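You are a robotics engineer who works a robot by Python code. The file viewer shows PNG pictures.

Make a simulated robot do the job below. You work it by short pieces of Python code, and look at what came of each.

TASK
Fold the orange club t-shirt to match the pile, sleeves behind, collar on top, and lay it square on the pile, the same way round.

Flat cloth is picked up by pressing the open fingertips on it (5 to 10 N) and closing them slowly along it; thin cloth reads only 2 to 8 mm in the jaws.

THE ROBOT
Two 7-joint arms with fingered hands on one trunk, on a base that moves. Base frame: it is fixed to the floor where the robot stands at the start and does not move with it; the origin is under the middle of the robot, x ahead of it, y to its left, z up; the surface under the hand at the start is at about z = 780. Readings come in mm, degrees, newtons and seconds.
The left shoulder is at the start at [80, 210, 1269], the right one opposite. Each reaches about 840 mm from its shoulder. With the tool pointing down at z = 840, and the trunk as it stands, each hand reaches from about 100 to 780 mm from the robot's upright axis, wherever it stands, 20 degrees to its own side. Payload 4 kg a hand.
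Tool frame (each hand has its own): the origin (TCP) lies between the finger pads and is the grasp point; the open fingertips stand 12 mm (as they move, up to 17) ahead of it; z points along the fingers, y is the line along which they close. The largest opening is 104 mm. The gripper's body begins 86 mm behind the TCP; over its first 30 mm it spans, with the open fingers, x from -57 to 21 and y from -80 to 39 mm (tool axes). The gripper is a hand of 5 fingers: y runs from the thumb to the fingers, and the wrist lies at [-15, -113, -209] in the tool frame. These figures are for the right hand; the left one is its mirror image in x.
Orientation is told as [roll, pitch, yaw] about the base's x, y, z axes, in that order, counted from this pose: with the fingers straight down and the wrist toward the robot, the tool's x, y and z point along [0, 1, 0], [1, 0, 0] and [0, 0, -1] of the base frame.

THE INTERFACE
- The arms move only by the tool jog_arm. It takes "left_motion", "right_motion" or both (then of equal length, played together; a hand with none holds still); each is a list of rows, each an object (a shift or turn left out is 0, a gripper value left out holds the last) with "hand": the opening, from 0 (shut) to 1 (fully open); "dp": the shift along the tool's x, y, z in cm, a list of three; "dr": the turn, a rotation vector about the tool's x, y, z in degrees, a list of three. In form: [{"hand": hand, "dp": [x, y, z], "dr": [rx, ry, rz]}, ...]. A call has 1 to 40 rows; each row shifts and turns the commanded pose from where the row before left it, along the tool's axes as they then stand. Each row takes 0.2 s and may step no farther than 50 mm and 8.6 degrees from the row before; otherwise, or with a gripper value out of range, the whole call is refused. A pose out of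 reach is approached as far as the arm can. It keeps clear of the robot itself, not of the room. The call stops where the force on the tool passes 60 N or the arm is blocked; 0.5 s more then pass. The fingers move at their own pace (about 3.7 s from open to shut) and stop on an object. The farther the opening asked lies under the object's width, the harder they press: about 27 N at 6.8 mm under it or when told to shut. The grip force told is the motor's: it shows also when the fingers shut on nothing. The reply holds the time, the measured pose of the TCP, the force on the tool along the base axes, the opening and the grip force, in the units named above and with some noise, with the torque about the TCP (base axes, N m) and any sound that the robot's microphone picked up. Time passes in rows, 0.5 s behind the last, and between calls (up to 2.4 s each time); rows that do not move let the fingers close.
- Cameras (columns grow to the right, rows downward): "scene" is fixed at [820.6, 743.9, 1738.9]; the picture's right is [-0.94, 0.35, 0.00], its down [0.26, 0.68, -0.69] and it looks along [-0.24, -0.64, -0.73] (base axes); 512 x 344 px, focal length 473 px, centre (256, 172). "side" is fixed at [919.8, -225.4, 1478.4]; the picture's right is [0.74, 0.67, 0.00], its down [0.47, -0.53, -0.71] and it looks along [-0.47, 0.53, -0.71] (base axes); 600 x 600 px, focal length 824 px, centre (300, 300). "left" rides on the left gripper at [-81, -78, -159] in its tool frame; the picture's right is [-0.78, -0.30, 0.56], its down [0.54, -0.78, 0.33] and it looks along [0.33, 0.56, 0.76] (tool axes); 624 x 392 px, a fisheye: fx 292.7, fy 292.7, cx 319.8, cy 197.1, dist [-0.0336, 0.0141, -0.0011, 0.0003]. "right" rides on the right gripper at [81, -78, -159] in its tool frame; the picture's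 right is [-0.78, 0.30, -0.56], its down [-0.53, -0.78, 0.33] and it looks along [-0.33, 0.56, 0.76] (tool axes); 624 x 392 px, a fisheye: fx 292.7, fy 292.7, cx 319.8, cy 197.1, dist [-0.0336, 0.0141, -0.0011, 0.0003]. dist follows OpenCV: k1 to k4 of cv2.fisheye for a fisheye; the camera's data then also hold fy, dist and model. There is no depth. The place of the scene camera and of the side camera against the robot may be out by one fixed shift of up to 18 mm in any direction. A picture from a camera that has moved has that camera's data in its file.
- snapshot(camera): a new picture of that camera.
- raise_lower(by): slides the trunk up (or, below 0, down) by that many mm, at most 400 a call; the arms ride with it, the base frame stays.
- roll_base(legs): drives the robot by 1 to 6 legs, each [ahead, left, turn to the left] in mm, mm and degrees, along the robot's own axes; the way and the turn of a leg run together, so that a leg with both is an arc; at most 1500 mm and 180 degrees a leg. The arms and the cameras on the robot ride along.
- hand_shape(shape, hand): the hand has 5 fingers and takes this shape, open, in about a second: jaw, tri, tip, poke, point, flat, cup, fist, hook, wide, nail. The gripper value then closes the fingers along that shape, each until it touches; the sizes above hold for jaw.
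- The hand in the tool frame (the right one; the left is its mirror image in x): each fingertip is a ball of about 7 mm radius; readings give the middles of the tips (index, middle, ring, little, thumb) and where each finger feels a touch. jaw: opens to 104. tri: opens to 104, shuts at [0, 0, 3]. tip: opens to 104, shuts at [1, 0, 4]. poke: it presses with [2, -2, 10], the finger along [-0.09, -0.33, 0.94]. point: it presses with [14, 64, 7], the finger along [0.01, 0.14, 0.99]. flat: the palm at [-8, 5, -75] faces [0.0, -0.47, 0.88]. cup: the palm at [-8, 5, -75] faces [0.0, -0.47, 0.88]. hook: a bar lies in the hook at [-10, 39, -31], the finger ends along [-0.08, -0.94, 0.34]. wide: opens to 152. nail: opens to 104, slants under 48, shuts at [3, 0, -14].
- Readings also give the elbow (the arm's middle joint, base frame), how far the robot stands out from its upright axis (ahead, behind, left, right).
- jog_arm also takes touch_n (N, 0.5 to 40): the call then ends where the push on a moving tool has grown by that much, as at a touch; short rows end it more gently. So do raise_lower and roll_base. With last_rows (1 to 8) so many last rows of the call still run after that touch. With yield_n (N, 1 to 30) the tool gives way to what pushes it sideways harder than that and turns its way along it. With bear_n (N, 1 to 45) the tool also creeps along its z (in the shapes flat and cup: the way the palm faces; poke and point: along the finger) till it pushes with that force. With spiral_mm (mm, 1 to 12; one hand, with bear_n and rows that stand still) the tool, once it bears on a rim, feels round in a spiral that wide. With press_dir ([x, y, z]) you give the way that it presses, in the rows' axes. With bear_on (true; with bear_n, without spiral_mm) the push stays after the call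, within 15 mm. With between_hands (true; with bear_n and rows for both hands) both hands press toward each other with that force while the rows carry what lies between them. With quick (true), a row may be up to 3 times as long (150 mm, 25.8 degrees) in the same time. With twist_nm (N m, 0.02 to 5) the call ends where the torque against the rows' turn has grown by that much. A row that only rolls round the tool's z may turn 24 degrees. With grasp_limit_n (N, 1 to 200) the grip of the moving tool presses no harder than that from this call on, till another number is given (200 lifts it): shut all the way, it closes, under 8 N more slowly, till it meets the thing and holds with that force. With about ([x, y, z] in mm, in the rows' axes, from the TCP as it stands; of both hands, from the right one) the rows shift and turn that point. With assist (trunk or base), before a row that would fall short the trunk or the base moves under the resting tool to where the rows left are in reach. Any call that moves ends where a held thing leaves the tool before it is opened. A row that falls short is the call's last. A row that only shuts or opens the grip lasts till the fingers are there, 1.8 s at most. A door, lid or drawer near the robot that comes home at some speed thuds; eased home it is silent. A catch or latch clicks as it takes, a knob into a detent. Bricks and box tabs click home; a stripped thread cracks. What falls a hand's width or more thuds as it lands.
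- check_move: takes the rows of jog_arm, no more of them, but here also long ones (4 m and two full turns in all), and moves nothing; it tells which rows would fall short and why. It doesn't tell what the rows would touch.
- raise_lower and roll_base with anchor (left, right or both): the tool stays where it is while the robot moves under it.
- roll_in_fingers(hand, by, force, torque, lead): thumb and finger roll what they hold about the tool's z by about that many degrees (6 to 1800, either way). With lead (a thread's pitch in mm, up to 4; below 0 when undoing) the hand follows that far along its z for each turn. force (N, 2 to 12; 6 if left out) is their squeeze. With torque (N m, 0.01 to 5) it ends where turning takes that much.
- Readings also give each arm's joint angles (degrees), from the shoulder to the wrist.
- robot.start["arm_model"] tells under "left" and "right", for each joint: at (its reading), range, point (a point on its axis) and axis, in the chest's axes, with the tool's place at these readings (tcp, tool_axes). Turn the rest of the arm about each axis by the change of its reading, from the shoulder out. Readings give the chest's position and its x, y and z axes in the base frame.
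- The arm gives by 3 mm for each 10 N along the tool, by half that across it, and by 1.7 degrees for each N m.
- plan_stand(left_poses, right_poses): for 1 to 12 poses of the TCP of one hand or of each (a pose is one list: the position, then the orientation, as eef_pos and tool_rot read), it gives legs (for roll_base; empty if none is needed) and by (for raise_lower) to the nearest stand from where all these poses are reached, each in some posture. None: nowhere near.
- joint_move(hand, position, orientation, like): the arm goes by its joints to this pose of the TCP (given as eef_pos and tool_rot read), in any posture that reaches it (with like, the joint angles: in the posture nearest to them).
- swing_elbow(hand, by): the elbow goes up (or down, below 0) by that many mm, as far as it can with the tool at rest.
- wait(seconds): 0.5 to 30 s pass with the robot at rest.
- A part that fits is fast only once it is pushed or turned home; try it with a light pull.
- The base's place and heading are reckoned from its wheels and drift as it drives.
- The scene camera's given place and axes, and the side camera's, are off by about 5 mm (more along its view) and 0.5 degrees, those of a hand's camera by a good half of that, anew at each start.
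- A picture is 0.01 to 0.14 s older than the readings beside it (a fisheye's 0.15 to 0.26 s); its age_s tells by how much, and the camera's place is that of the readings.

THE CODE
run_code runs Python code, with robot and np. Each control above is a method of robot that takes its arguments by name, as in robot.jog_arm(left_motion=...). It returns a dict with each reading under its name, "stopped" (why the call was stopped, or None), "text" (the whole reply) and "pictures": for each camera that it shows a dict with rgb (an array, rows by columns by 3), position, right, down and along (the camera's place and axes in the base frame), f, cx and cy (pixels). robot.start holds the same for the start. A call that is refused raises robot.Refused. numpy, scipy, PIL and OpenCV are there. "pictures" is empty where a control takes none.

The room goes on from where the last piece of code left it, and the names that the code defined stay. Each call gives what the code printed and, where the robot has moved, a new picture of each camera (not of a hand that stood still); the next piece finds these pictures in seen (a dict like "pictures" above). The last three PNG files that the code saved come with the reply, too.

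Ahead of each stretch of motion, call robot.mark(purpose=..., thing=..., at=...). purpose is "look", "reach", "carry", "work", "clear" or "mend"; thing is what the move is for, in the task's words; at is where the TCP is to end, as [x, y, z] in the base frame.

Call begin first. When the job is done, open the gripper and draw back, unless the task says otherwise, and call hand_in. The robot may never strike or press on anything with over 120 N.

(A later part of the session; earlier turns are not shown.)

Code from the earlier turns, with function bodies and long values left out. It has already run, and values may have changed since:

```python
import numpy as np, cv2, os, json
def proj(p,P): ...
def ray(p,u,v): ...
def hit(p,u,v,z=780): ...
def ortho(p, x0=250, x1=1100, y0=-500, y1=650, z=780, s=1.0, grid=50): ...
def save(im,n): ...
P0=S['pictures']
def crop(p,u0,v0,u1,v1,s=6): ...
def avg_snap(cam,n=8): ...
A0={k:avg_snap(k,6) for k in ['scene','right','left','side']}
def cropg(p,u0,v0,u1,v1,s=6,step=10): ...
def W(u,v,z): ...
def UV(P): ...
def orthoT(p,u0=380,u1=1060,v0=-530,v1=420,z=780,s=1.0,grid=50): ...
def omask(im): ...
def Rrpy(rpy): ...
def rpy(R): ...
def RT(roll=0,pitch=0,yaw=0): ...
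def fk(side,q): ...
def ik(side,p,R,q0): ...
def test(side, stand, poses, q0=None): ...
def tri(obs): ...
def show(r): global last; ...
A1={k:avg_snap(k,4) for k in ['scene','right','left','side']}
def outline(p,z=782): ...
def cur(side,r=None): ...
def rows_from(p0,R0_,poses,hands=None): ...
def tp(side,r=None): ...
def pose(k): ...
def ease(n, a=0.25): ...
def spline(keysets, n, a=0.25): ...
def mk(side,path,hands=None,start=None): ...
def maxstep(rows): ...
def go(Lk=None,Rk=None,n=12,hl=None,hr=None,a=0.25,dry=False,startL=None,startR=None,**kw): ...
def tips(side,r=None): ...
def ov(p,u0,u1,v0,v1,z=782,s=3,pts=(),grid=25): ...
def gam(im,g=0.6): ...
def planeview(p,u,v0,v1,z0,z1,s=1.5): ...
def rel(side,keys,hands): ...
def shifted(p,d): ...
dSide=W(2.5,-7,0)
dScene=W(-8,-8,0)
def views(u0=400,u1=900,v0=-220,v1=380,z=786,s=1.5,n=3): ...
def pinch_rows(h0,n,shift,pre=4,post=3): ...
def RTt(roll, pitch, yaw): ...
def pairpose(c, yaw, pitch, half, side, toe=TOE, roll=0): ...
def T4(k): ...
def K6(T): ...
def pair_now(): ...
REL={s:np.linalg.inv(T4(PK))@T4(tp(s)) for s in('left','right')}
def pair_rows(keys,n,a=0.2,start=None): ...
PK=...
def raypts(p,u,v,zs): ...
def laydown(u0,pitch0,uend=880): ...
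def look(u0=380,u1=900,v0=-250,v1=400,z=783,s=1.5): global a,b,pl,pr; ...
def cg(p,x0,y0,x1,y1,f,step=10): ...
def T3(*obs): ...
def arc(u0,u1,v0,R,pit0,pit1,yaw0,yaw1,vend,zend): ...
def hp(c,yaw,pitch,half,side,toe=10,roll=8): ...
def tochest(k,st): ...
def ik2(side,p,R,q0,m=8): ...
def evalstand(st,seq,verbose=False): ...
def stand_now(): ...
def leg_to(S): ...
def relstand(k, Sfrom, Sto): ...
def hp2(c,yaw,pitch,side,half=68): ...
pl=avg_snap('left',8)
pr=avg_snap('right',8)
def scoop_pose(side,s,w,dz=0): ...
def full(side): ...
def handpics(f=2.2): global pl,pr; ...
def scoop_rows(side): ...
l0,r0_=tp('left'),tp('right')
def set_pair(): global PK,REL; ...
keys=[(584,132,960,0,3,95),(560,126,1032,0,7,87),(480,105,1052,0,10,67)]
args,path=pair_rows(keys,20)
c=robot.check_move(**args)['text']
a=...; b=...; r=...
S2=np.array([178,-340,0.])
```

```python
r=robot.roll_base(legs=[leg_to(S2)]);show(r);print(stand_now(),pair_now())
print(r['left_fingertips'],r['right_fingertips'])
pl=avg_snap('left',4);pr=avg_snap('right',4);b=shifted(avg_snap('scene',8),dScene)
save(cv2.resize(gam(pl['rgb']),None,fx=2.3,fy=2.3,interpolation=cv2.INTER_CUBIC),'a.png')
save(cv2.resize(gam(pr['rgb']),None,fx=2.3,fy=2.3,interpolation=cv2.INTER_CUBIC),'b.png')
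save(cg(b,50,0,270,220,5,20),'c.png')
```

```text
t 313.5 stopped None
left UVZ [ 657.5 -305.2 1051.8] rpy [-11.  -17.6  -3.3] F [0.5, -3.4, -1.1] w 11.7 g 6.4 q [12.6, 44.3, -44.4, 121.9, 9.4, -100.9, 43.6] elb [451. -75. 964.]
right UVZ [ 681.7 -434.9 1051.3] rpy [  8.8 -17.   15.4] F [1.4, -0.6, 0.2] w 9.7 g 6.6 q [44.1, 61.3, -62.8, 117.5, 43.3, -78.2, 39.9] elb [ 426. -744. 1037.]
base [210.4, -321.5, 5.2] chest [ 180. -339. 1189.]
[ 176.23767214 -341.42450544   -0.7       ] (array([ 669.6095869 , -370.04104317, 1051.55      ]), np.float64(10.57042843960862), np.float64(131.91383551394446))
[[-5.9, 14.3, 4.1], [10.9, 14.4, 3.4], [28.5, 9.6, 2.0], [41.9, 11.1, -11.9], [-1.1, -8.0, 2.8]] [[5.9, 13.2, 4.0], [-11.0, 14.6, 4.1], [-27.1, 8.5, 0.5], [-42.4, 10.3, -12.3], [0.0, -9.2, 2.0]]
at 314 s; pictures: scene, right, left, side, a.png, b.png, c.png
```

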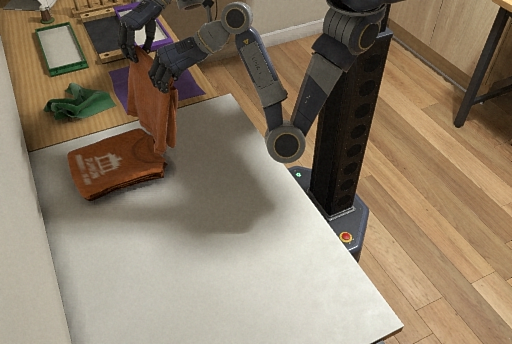

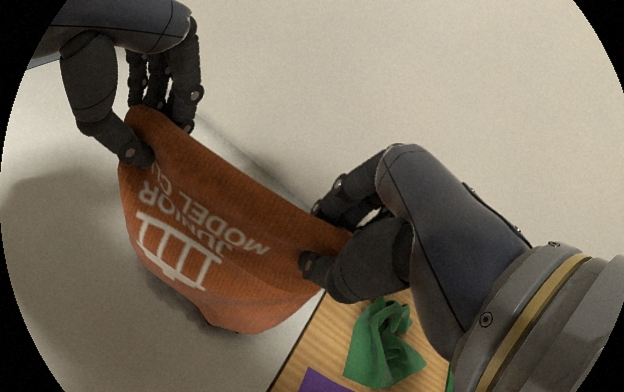

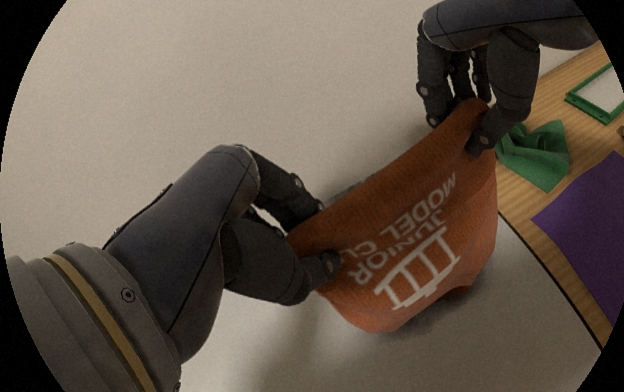

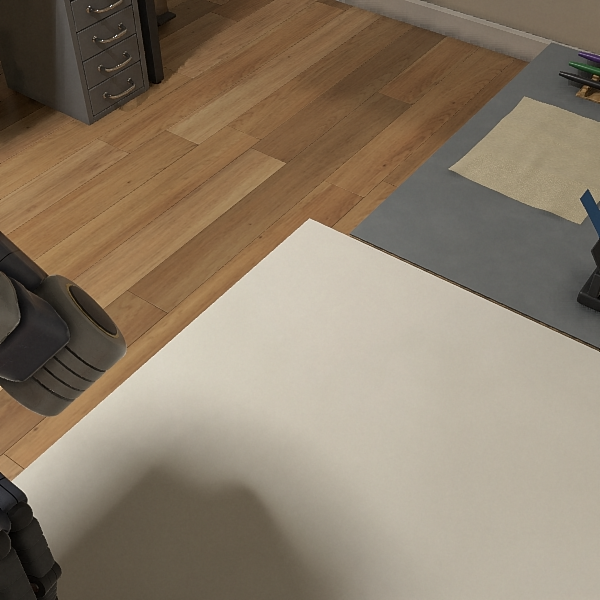

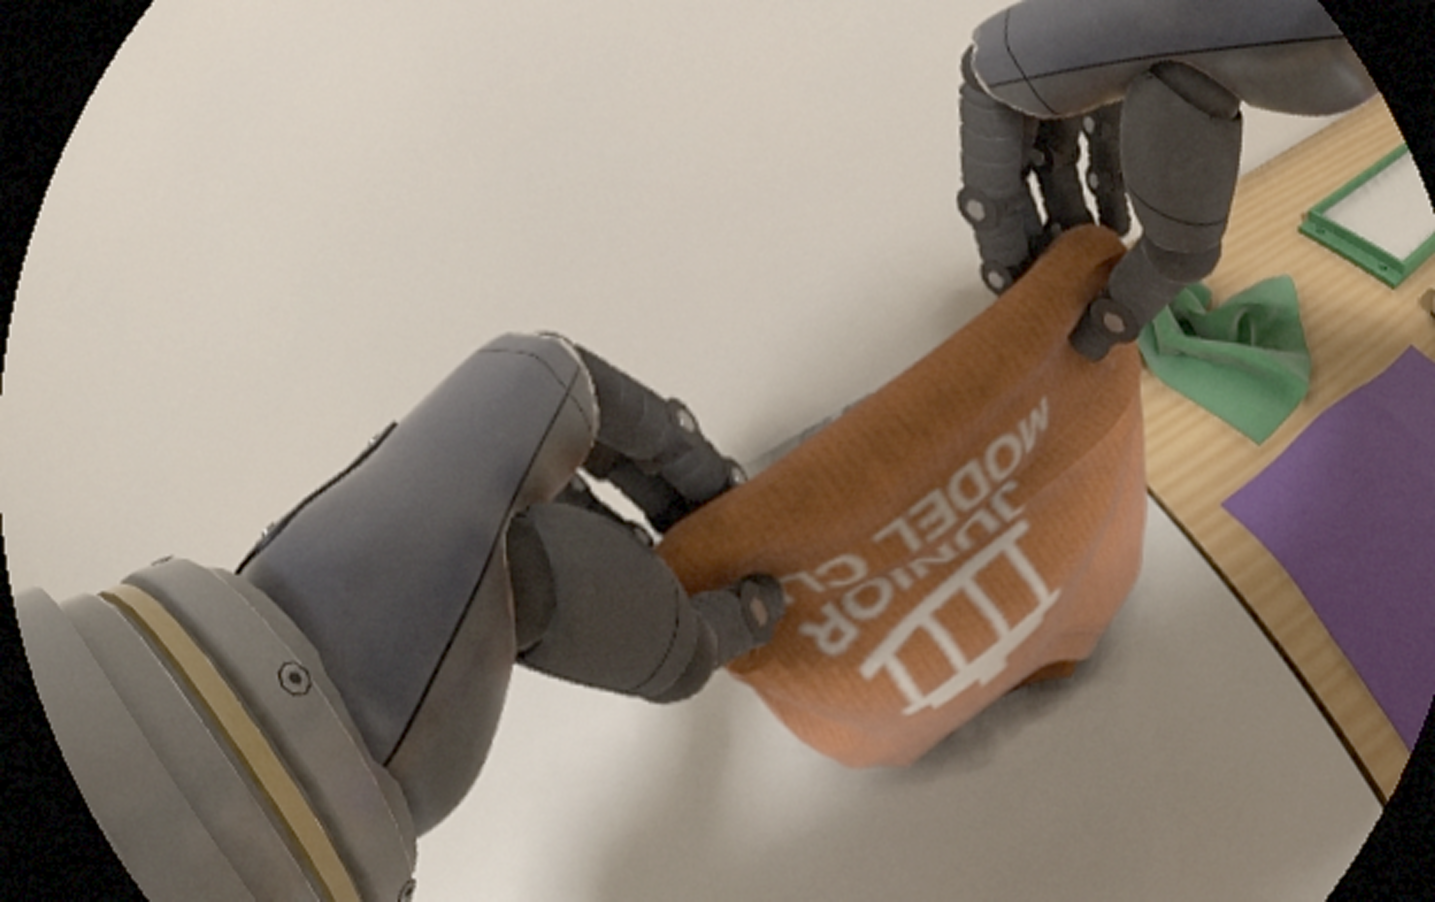

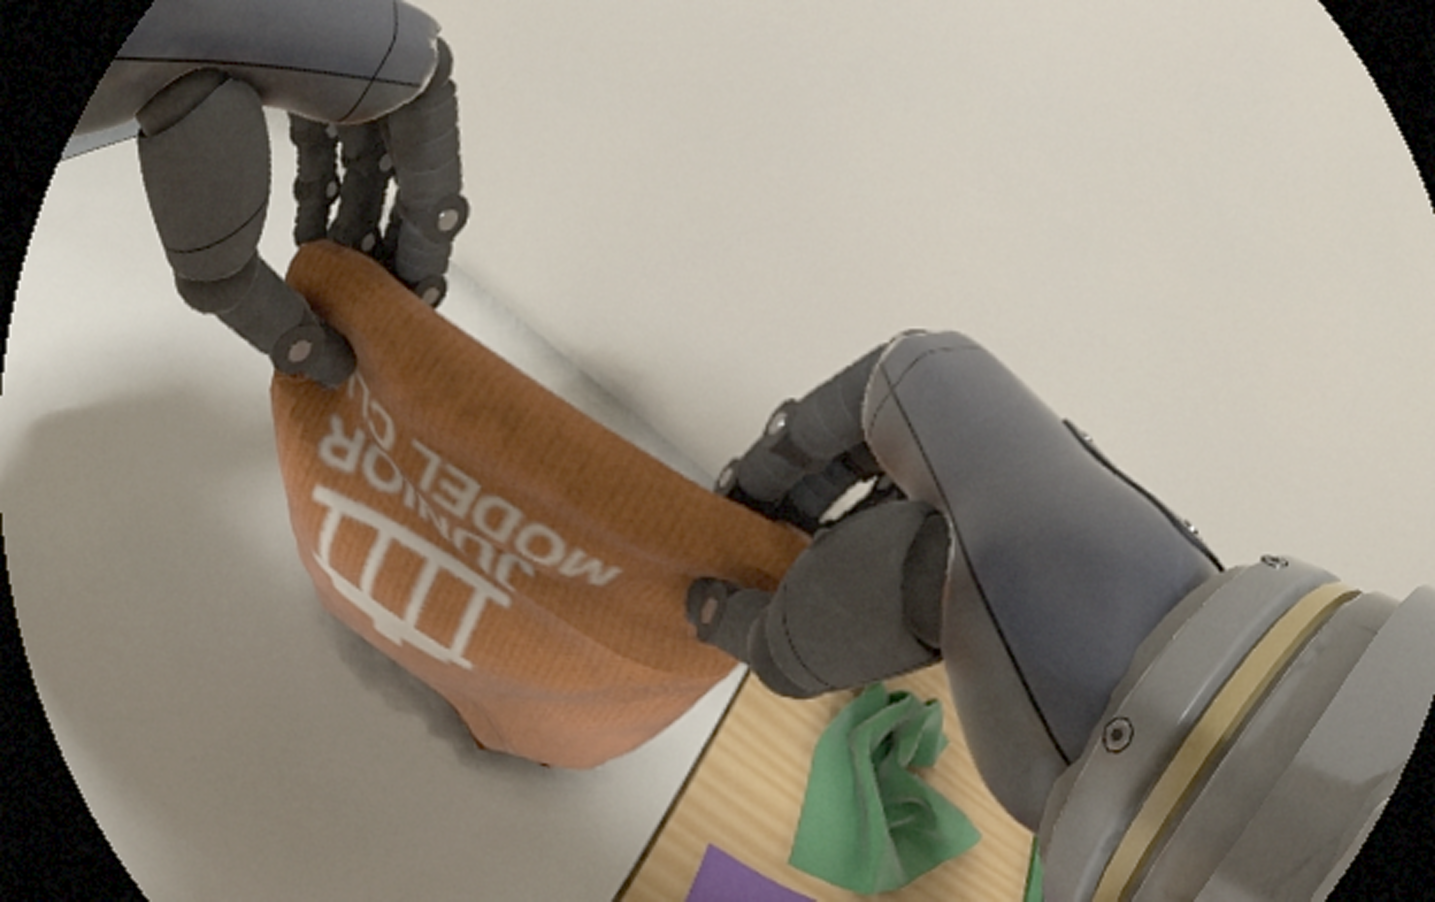

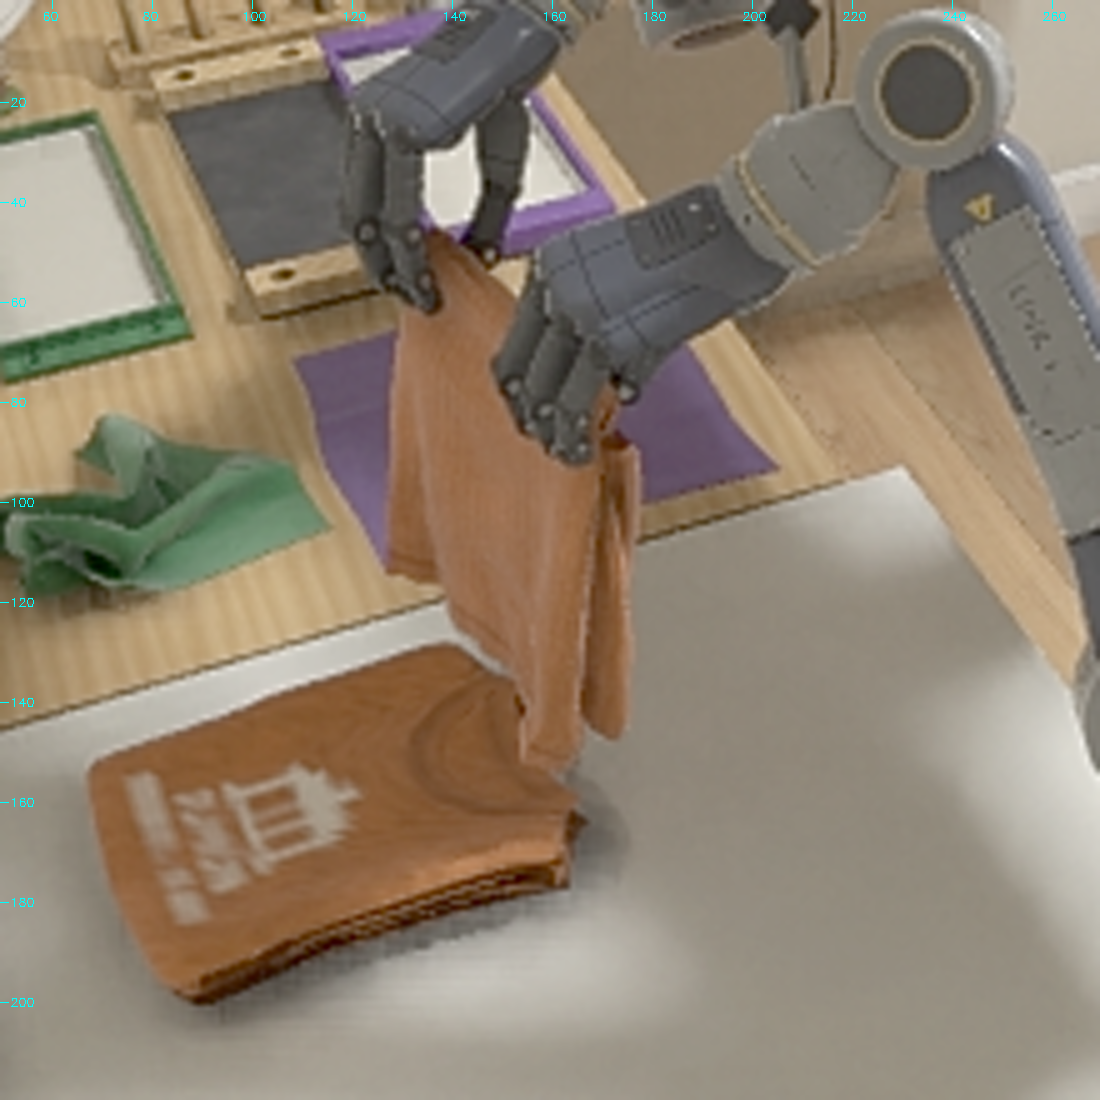

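```python
save(np.hstack([gam(orthoT(p,550,950,-740,-480,781,2,25)) for p in (pl,pr,b)]),'a.png')
im=cg(b,110,30,200,110,10,10)
for s in('left','right'):
    for t in tips(s):
        u,v=proj(b,W(*t));cv2.circle(im,(int((u-110+0.5)*10),int((v-30+0.5)*10)),22,(0,255,0),1)
save(im,'b.png')
print([ (k, (v['pictures'].keys() if 'pictures' in v else v.keys())) for k,v in (('A0',A0),('A1',A1),('P0',P0))])
```

```text
[('A0', dict_keys(['scene', 'right', 'left', 'side'])), ('A1', dict_keys(['scene', 'right', 'left', 'side'])), ('P0', dict_keys(['scene', 'right', 'left', 'side']))]
at 314 s; pictures: a.png, b.png
```

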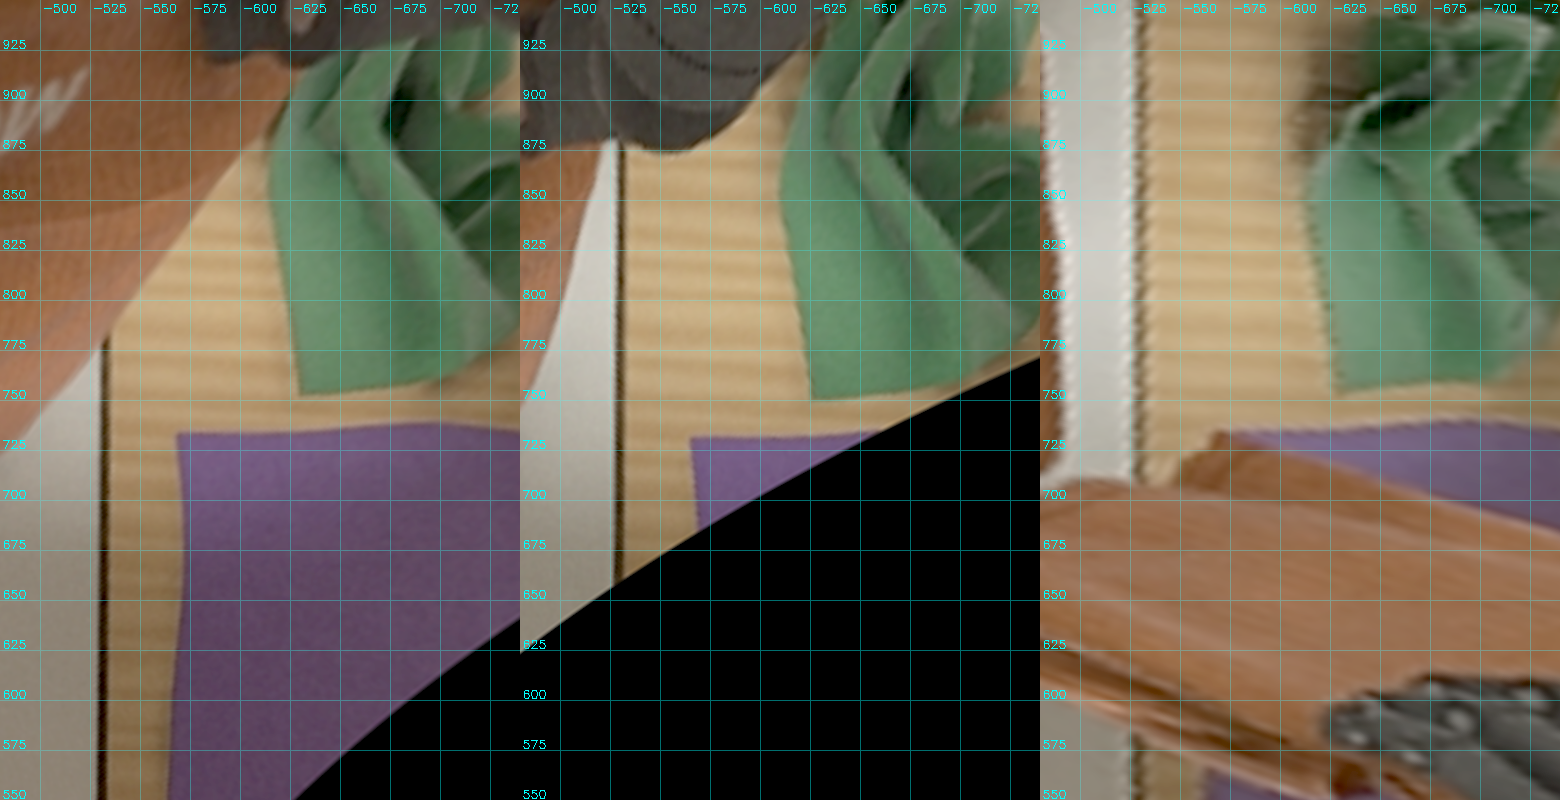

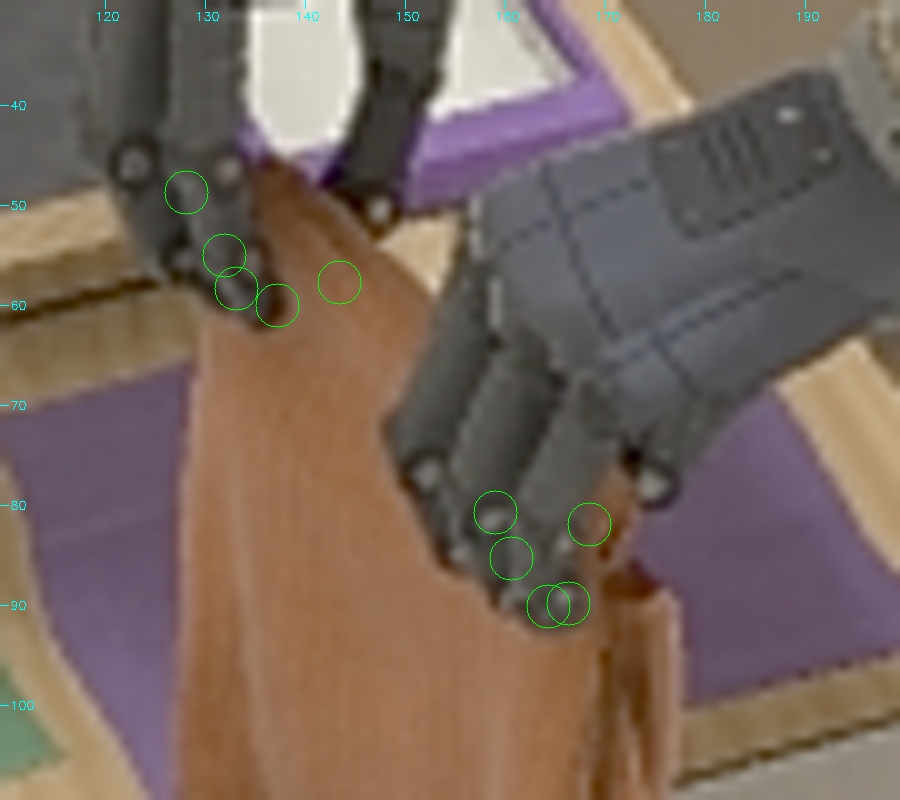

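```python
set_pair()
keys=[(648,-352,1032,0,1,4),(642,-345,1003,0,2,1)]
args,path=pair_rows(keys,8)
c=robot.check_move(**args)['text'];print(c.split('\n')[0])
# whole lay-down for reach
allk=keys+[(680,-345,987,0,3,1),(760,-345,965,0,5,1),(840,-345,915,0,8,1),(885,-345,872,0,11,1),(902,-345,858,0,12,1)]
a2,_=pair_rows(allk,36);print(robot.check_move(**a2)['text'].split('\n')[0])
def pilelook():
    global pl,pr,b
    pl=avg_snap('left',4);pr=avg_snap('right',4);b=shifted(avg_snap('scene',8),dScene)
    save(cv2.resize(gam(pl['rgb']),None,fx=2.3,fy=2.3,interpolation=cv2.INTER_CUBIC),'a.png')
    save(cv2.resize(gam(pr['rgb']),None,fx=2.3,fy=2.3,interpolation=cv2.INTER_CUBIC),'b.png')
    save(cg(b,40,40,220,215,6,20),'c.png')
if 'every row is in reach' in c:
    r=robot.jog_arm(**args);show(r);pilelook()
```

```text
pair [ 669.6 -370.  1051.6    0.     0.    10.6] 131.91383551394446
left (np.float64(9.9), np.float64(2.1))
right (np.float64(11.9), np.float64(2.1))
every row is in reach
left (np.float64(14.9), np.float64(1.6))
right (np.float64(14.9), np.float64(1.6))
every row is in reach
t 316.7 stopped None
left UVZ [ 640.5 -279.7 1004.1] rpy [-11.4 -15.8 -12.8] F [2.0, -4.3, 0.5] w 11.7 g 6.4 q [25.4, 30.1, -45.0, 125.4, 18.3, -90.1, 26.4] elb [378. -58. 922.]
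right UVZ [ 643.3 -411.9 1002.2] rpy [  9.2 -15.1   6.1] F [0.4, 0.4, -0.5] w 9.7 g 6.6 q [40.7, 54.1, -74.1, 125.0, 23.9, -86.3, 56.7] elb [ 422. -722. 1008.]
base [210.4, -321.5, 5.2] chest [ 179. -339. 1188.]
at 317 s; pictures: scene, right, left, side, a.png, b.png, c.png
```

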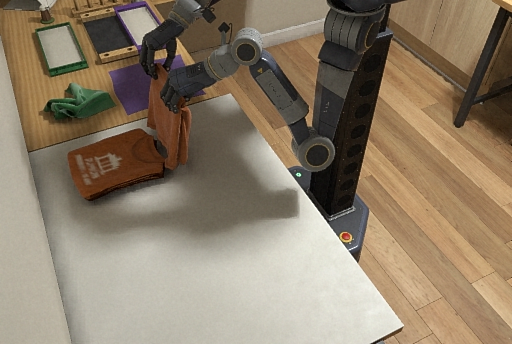

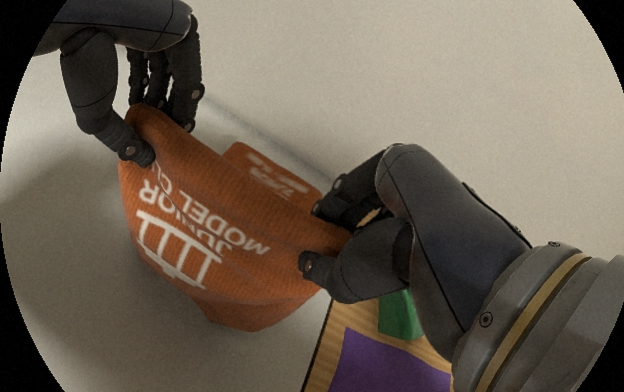

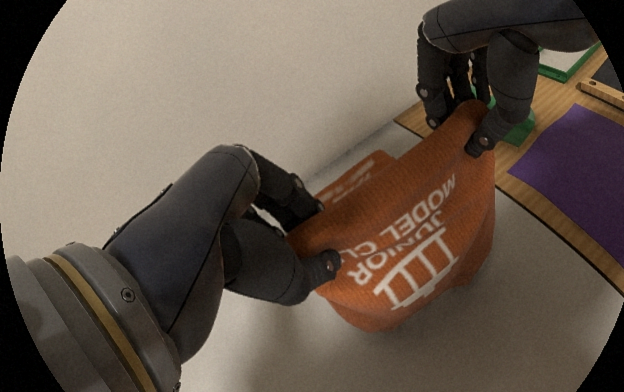

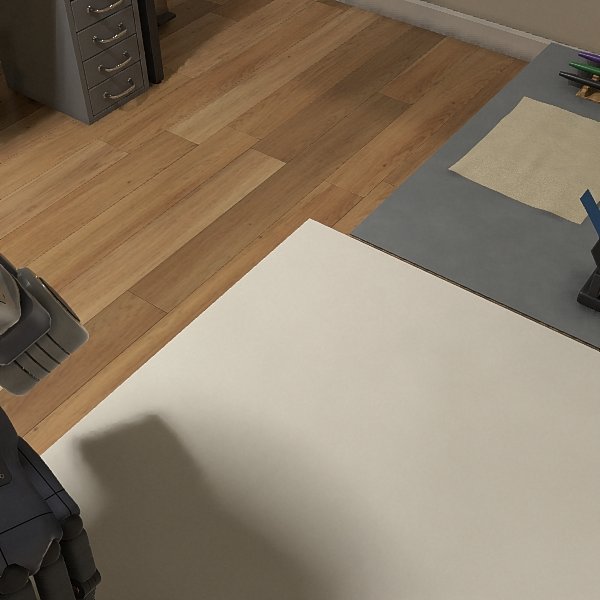

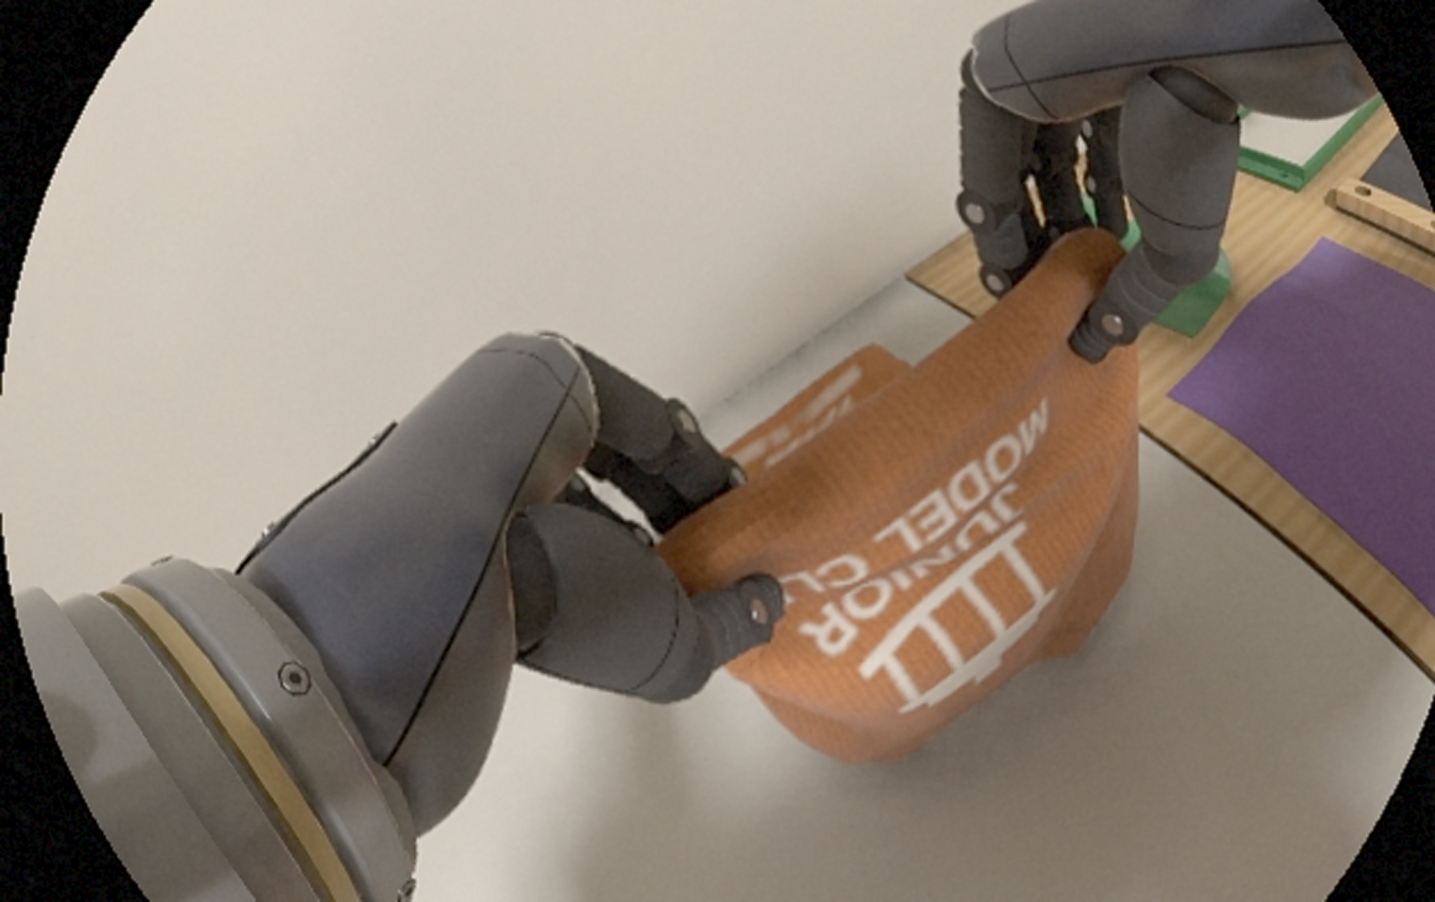

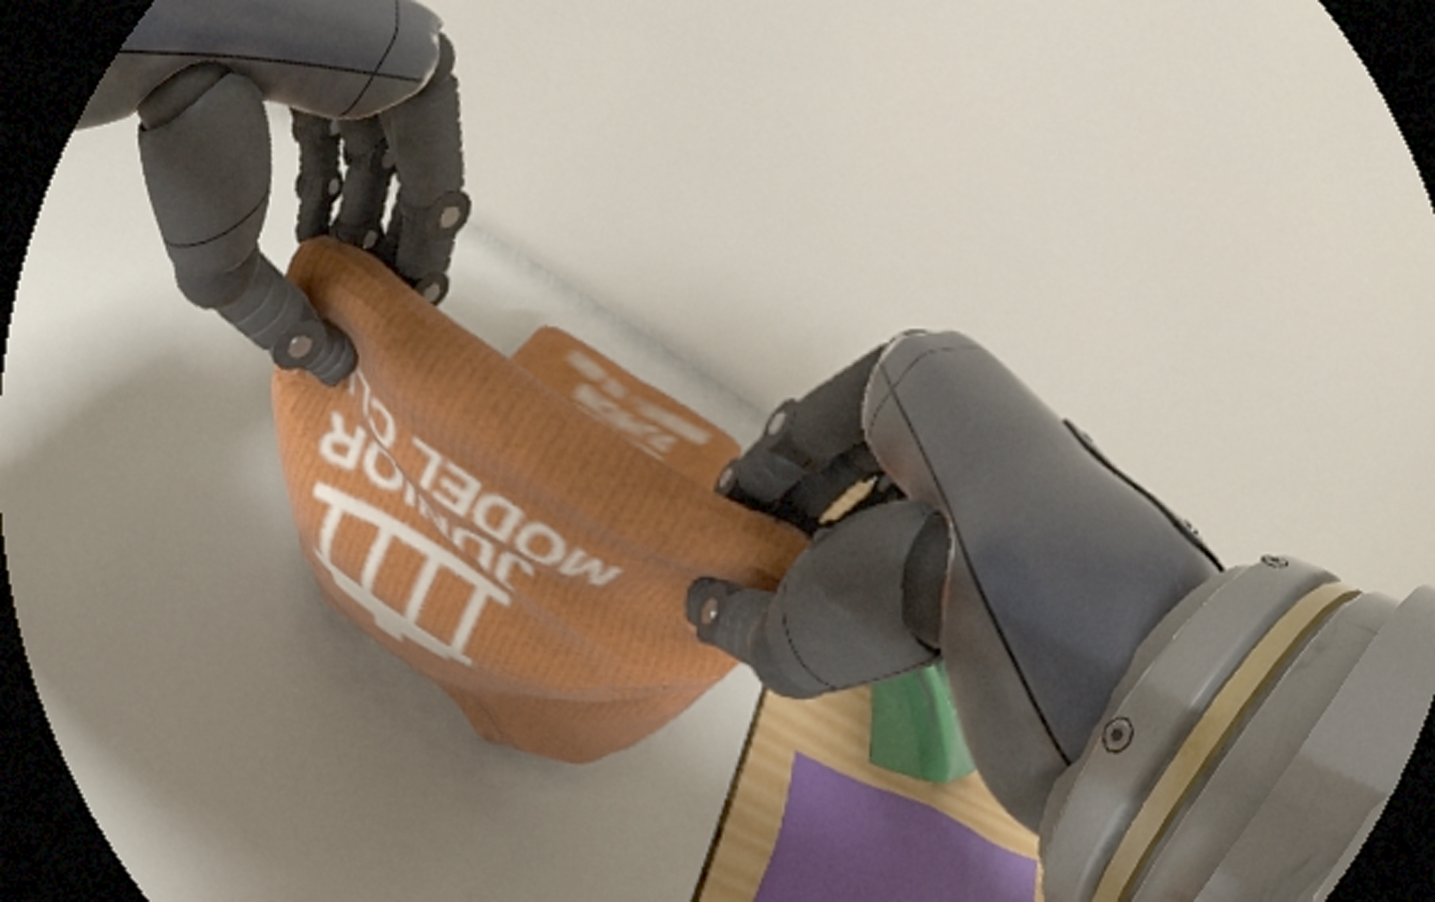

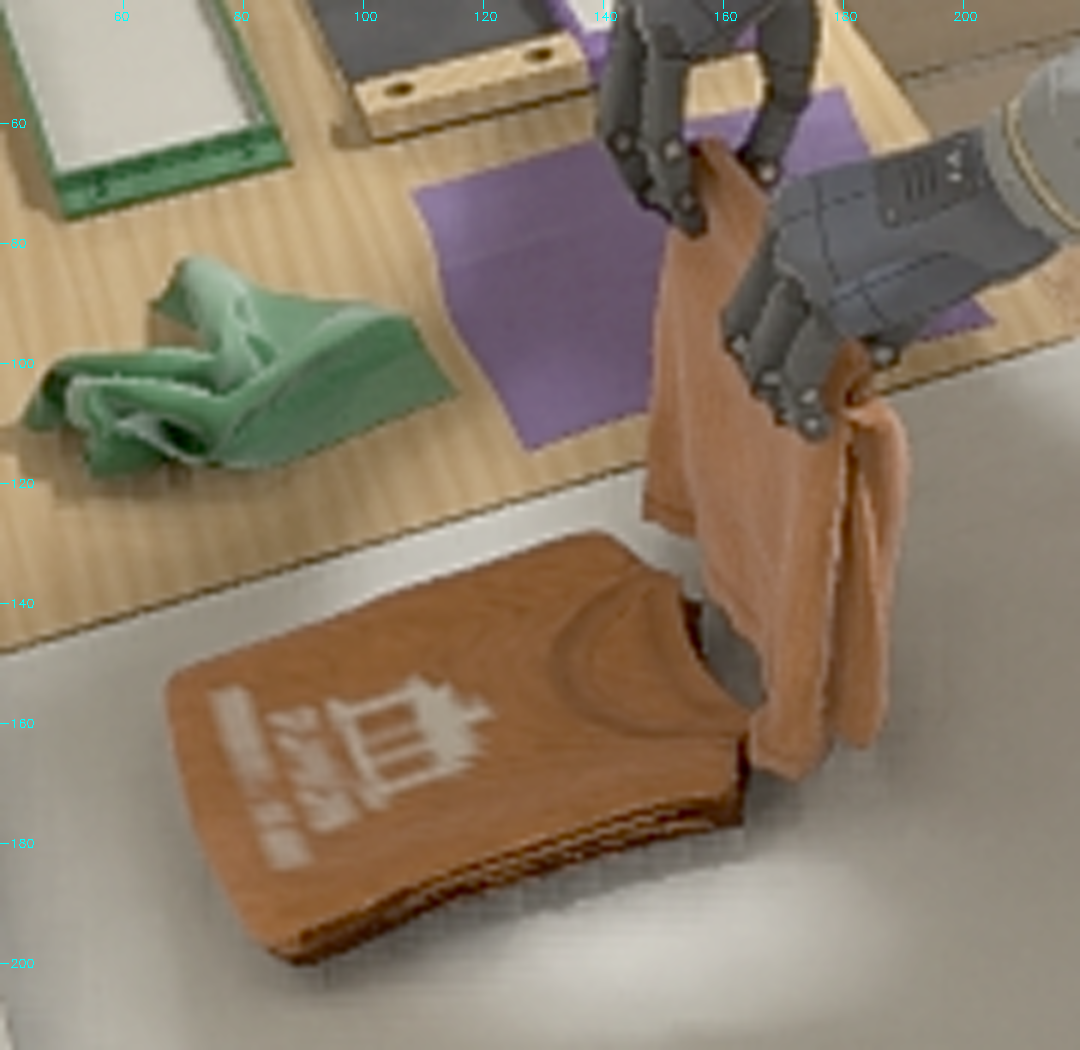

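```python
def atV(p,u,v,V):
    o=UV(np.array(p['position']));d=UV(ray(p,u,v));return (o+d*(V-o[1])/d[1]).round()
for V in(-425,-440):print('hem right',atV(b,147,126,V))
for V in(-250,-265):print('hem left',atV(b,172,169,V),'shoulder',atV(b,183,163,V))
print('hem mid',atV(b,160,143,-360))
T3((pl,(640/2.3*0+860/2.3,372/2.3)),(pr,(708/2.3,440/2.3)),(b,(78,155))) # text right end
T3((pr,(570/2.3,358/2.3)),(b,(87,183)))# text left end
T3((pl,(1078/2.3,655/2.3)),(pr,(487/2.3,743/2.3)))# my right collar tip
save(np.hstack([gam(orthoT(p,820,1000,-480,-220,817,2,25)) for p in (pl,pr,b)]),'a.png')
```

```text
hem right [ 705. -425.  833.]
hem right [ 703. -440.  820.]
hem left [ 694. -250.  810.] shoulder [ 661. -250.  819.]
hem left [ 690. -265.  795.] shoulder [ 657. -265.  803.]
hem mid [ 690. -360.  814.]
[ 911.3 -413.2  816.6] [array([0. , 0.1]), array([-0.6,  0.2]), array([-0.4, -0.3])]
[ 909.9 -292.4  815.7] [array([ 1.6, -0.7]), array([1. , 0.7])]
[ 633.5 -384.3  792.1] [array([0.3, 0.3]), array([ 0.2, -0.4])]
at 317 s; pictures: a.png
```

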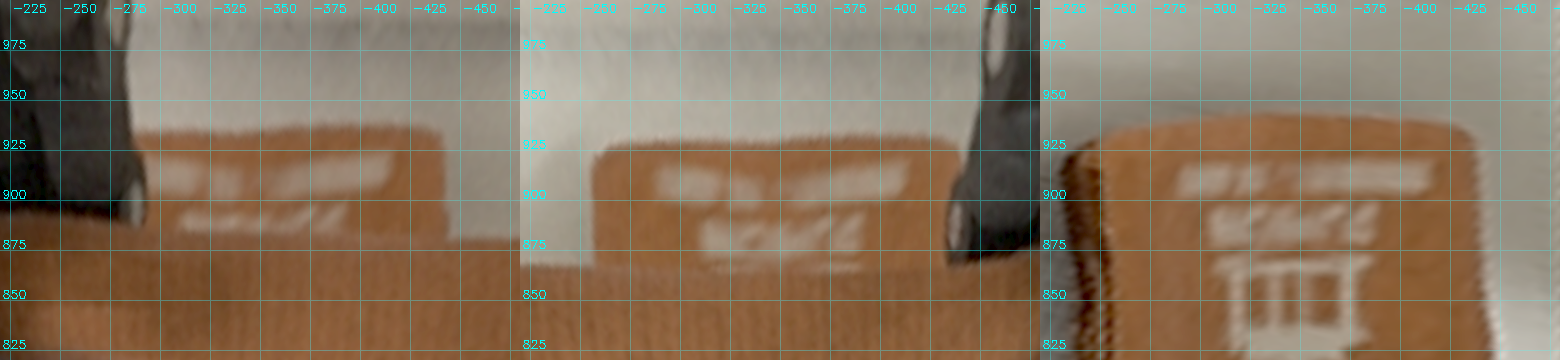

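```python
set_pair()
keys=[(643,-346,985,0,4,1),(668,-346,975,0,6,1),(725,-346,966,0,7,1),(785,-346,948,0,8,1)]
args,path=pair_rows(keys,16)
c=robot.check_move(**args)['text'];print(c.split('\n')[0])
if 'every row is in reach' in c:
    r=robot.jog_arm(**args);show(r);pilelook()
```

```text
pair [ 641.9 -345.8 1003.2    0.     0.     1.2] 132.2223127917524
left (np.float64(13.8), np.float64(1.8))
right (np.float64(13.8), np.float64(1.8))
every row is in reach
t 320.8 stopped None
left UVZ [ 783.5 -280.2  948.2] rpy [-13.4  -8.1 -12.8] F [-0.7, -2.2, 2.4] w 8.7 g 6.5 q [18.5, 44.5, -39.3, 87.4, 29.5, -73.6, 20.0] elb [445. -56. 964.]
right UVZ [ 786.  -413.6  947.5] rpy [ 9.5 -7.2  5.6] F [0.6, 1.1, -0.2] w 8.1 g 6.0 q [29.0, 60.1, -67.3, 87.6, 34.8, -68.7, 44.2] elb [ 468. -692. 1033.]
base [210.4, -321.5, 5.2] chest [ 180. -339. 1189.]
at 321 s; pictures: scene, right, left, side, a.png, b.png, c.png
```

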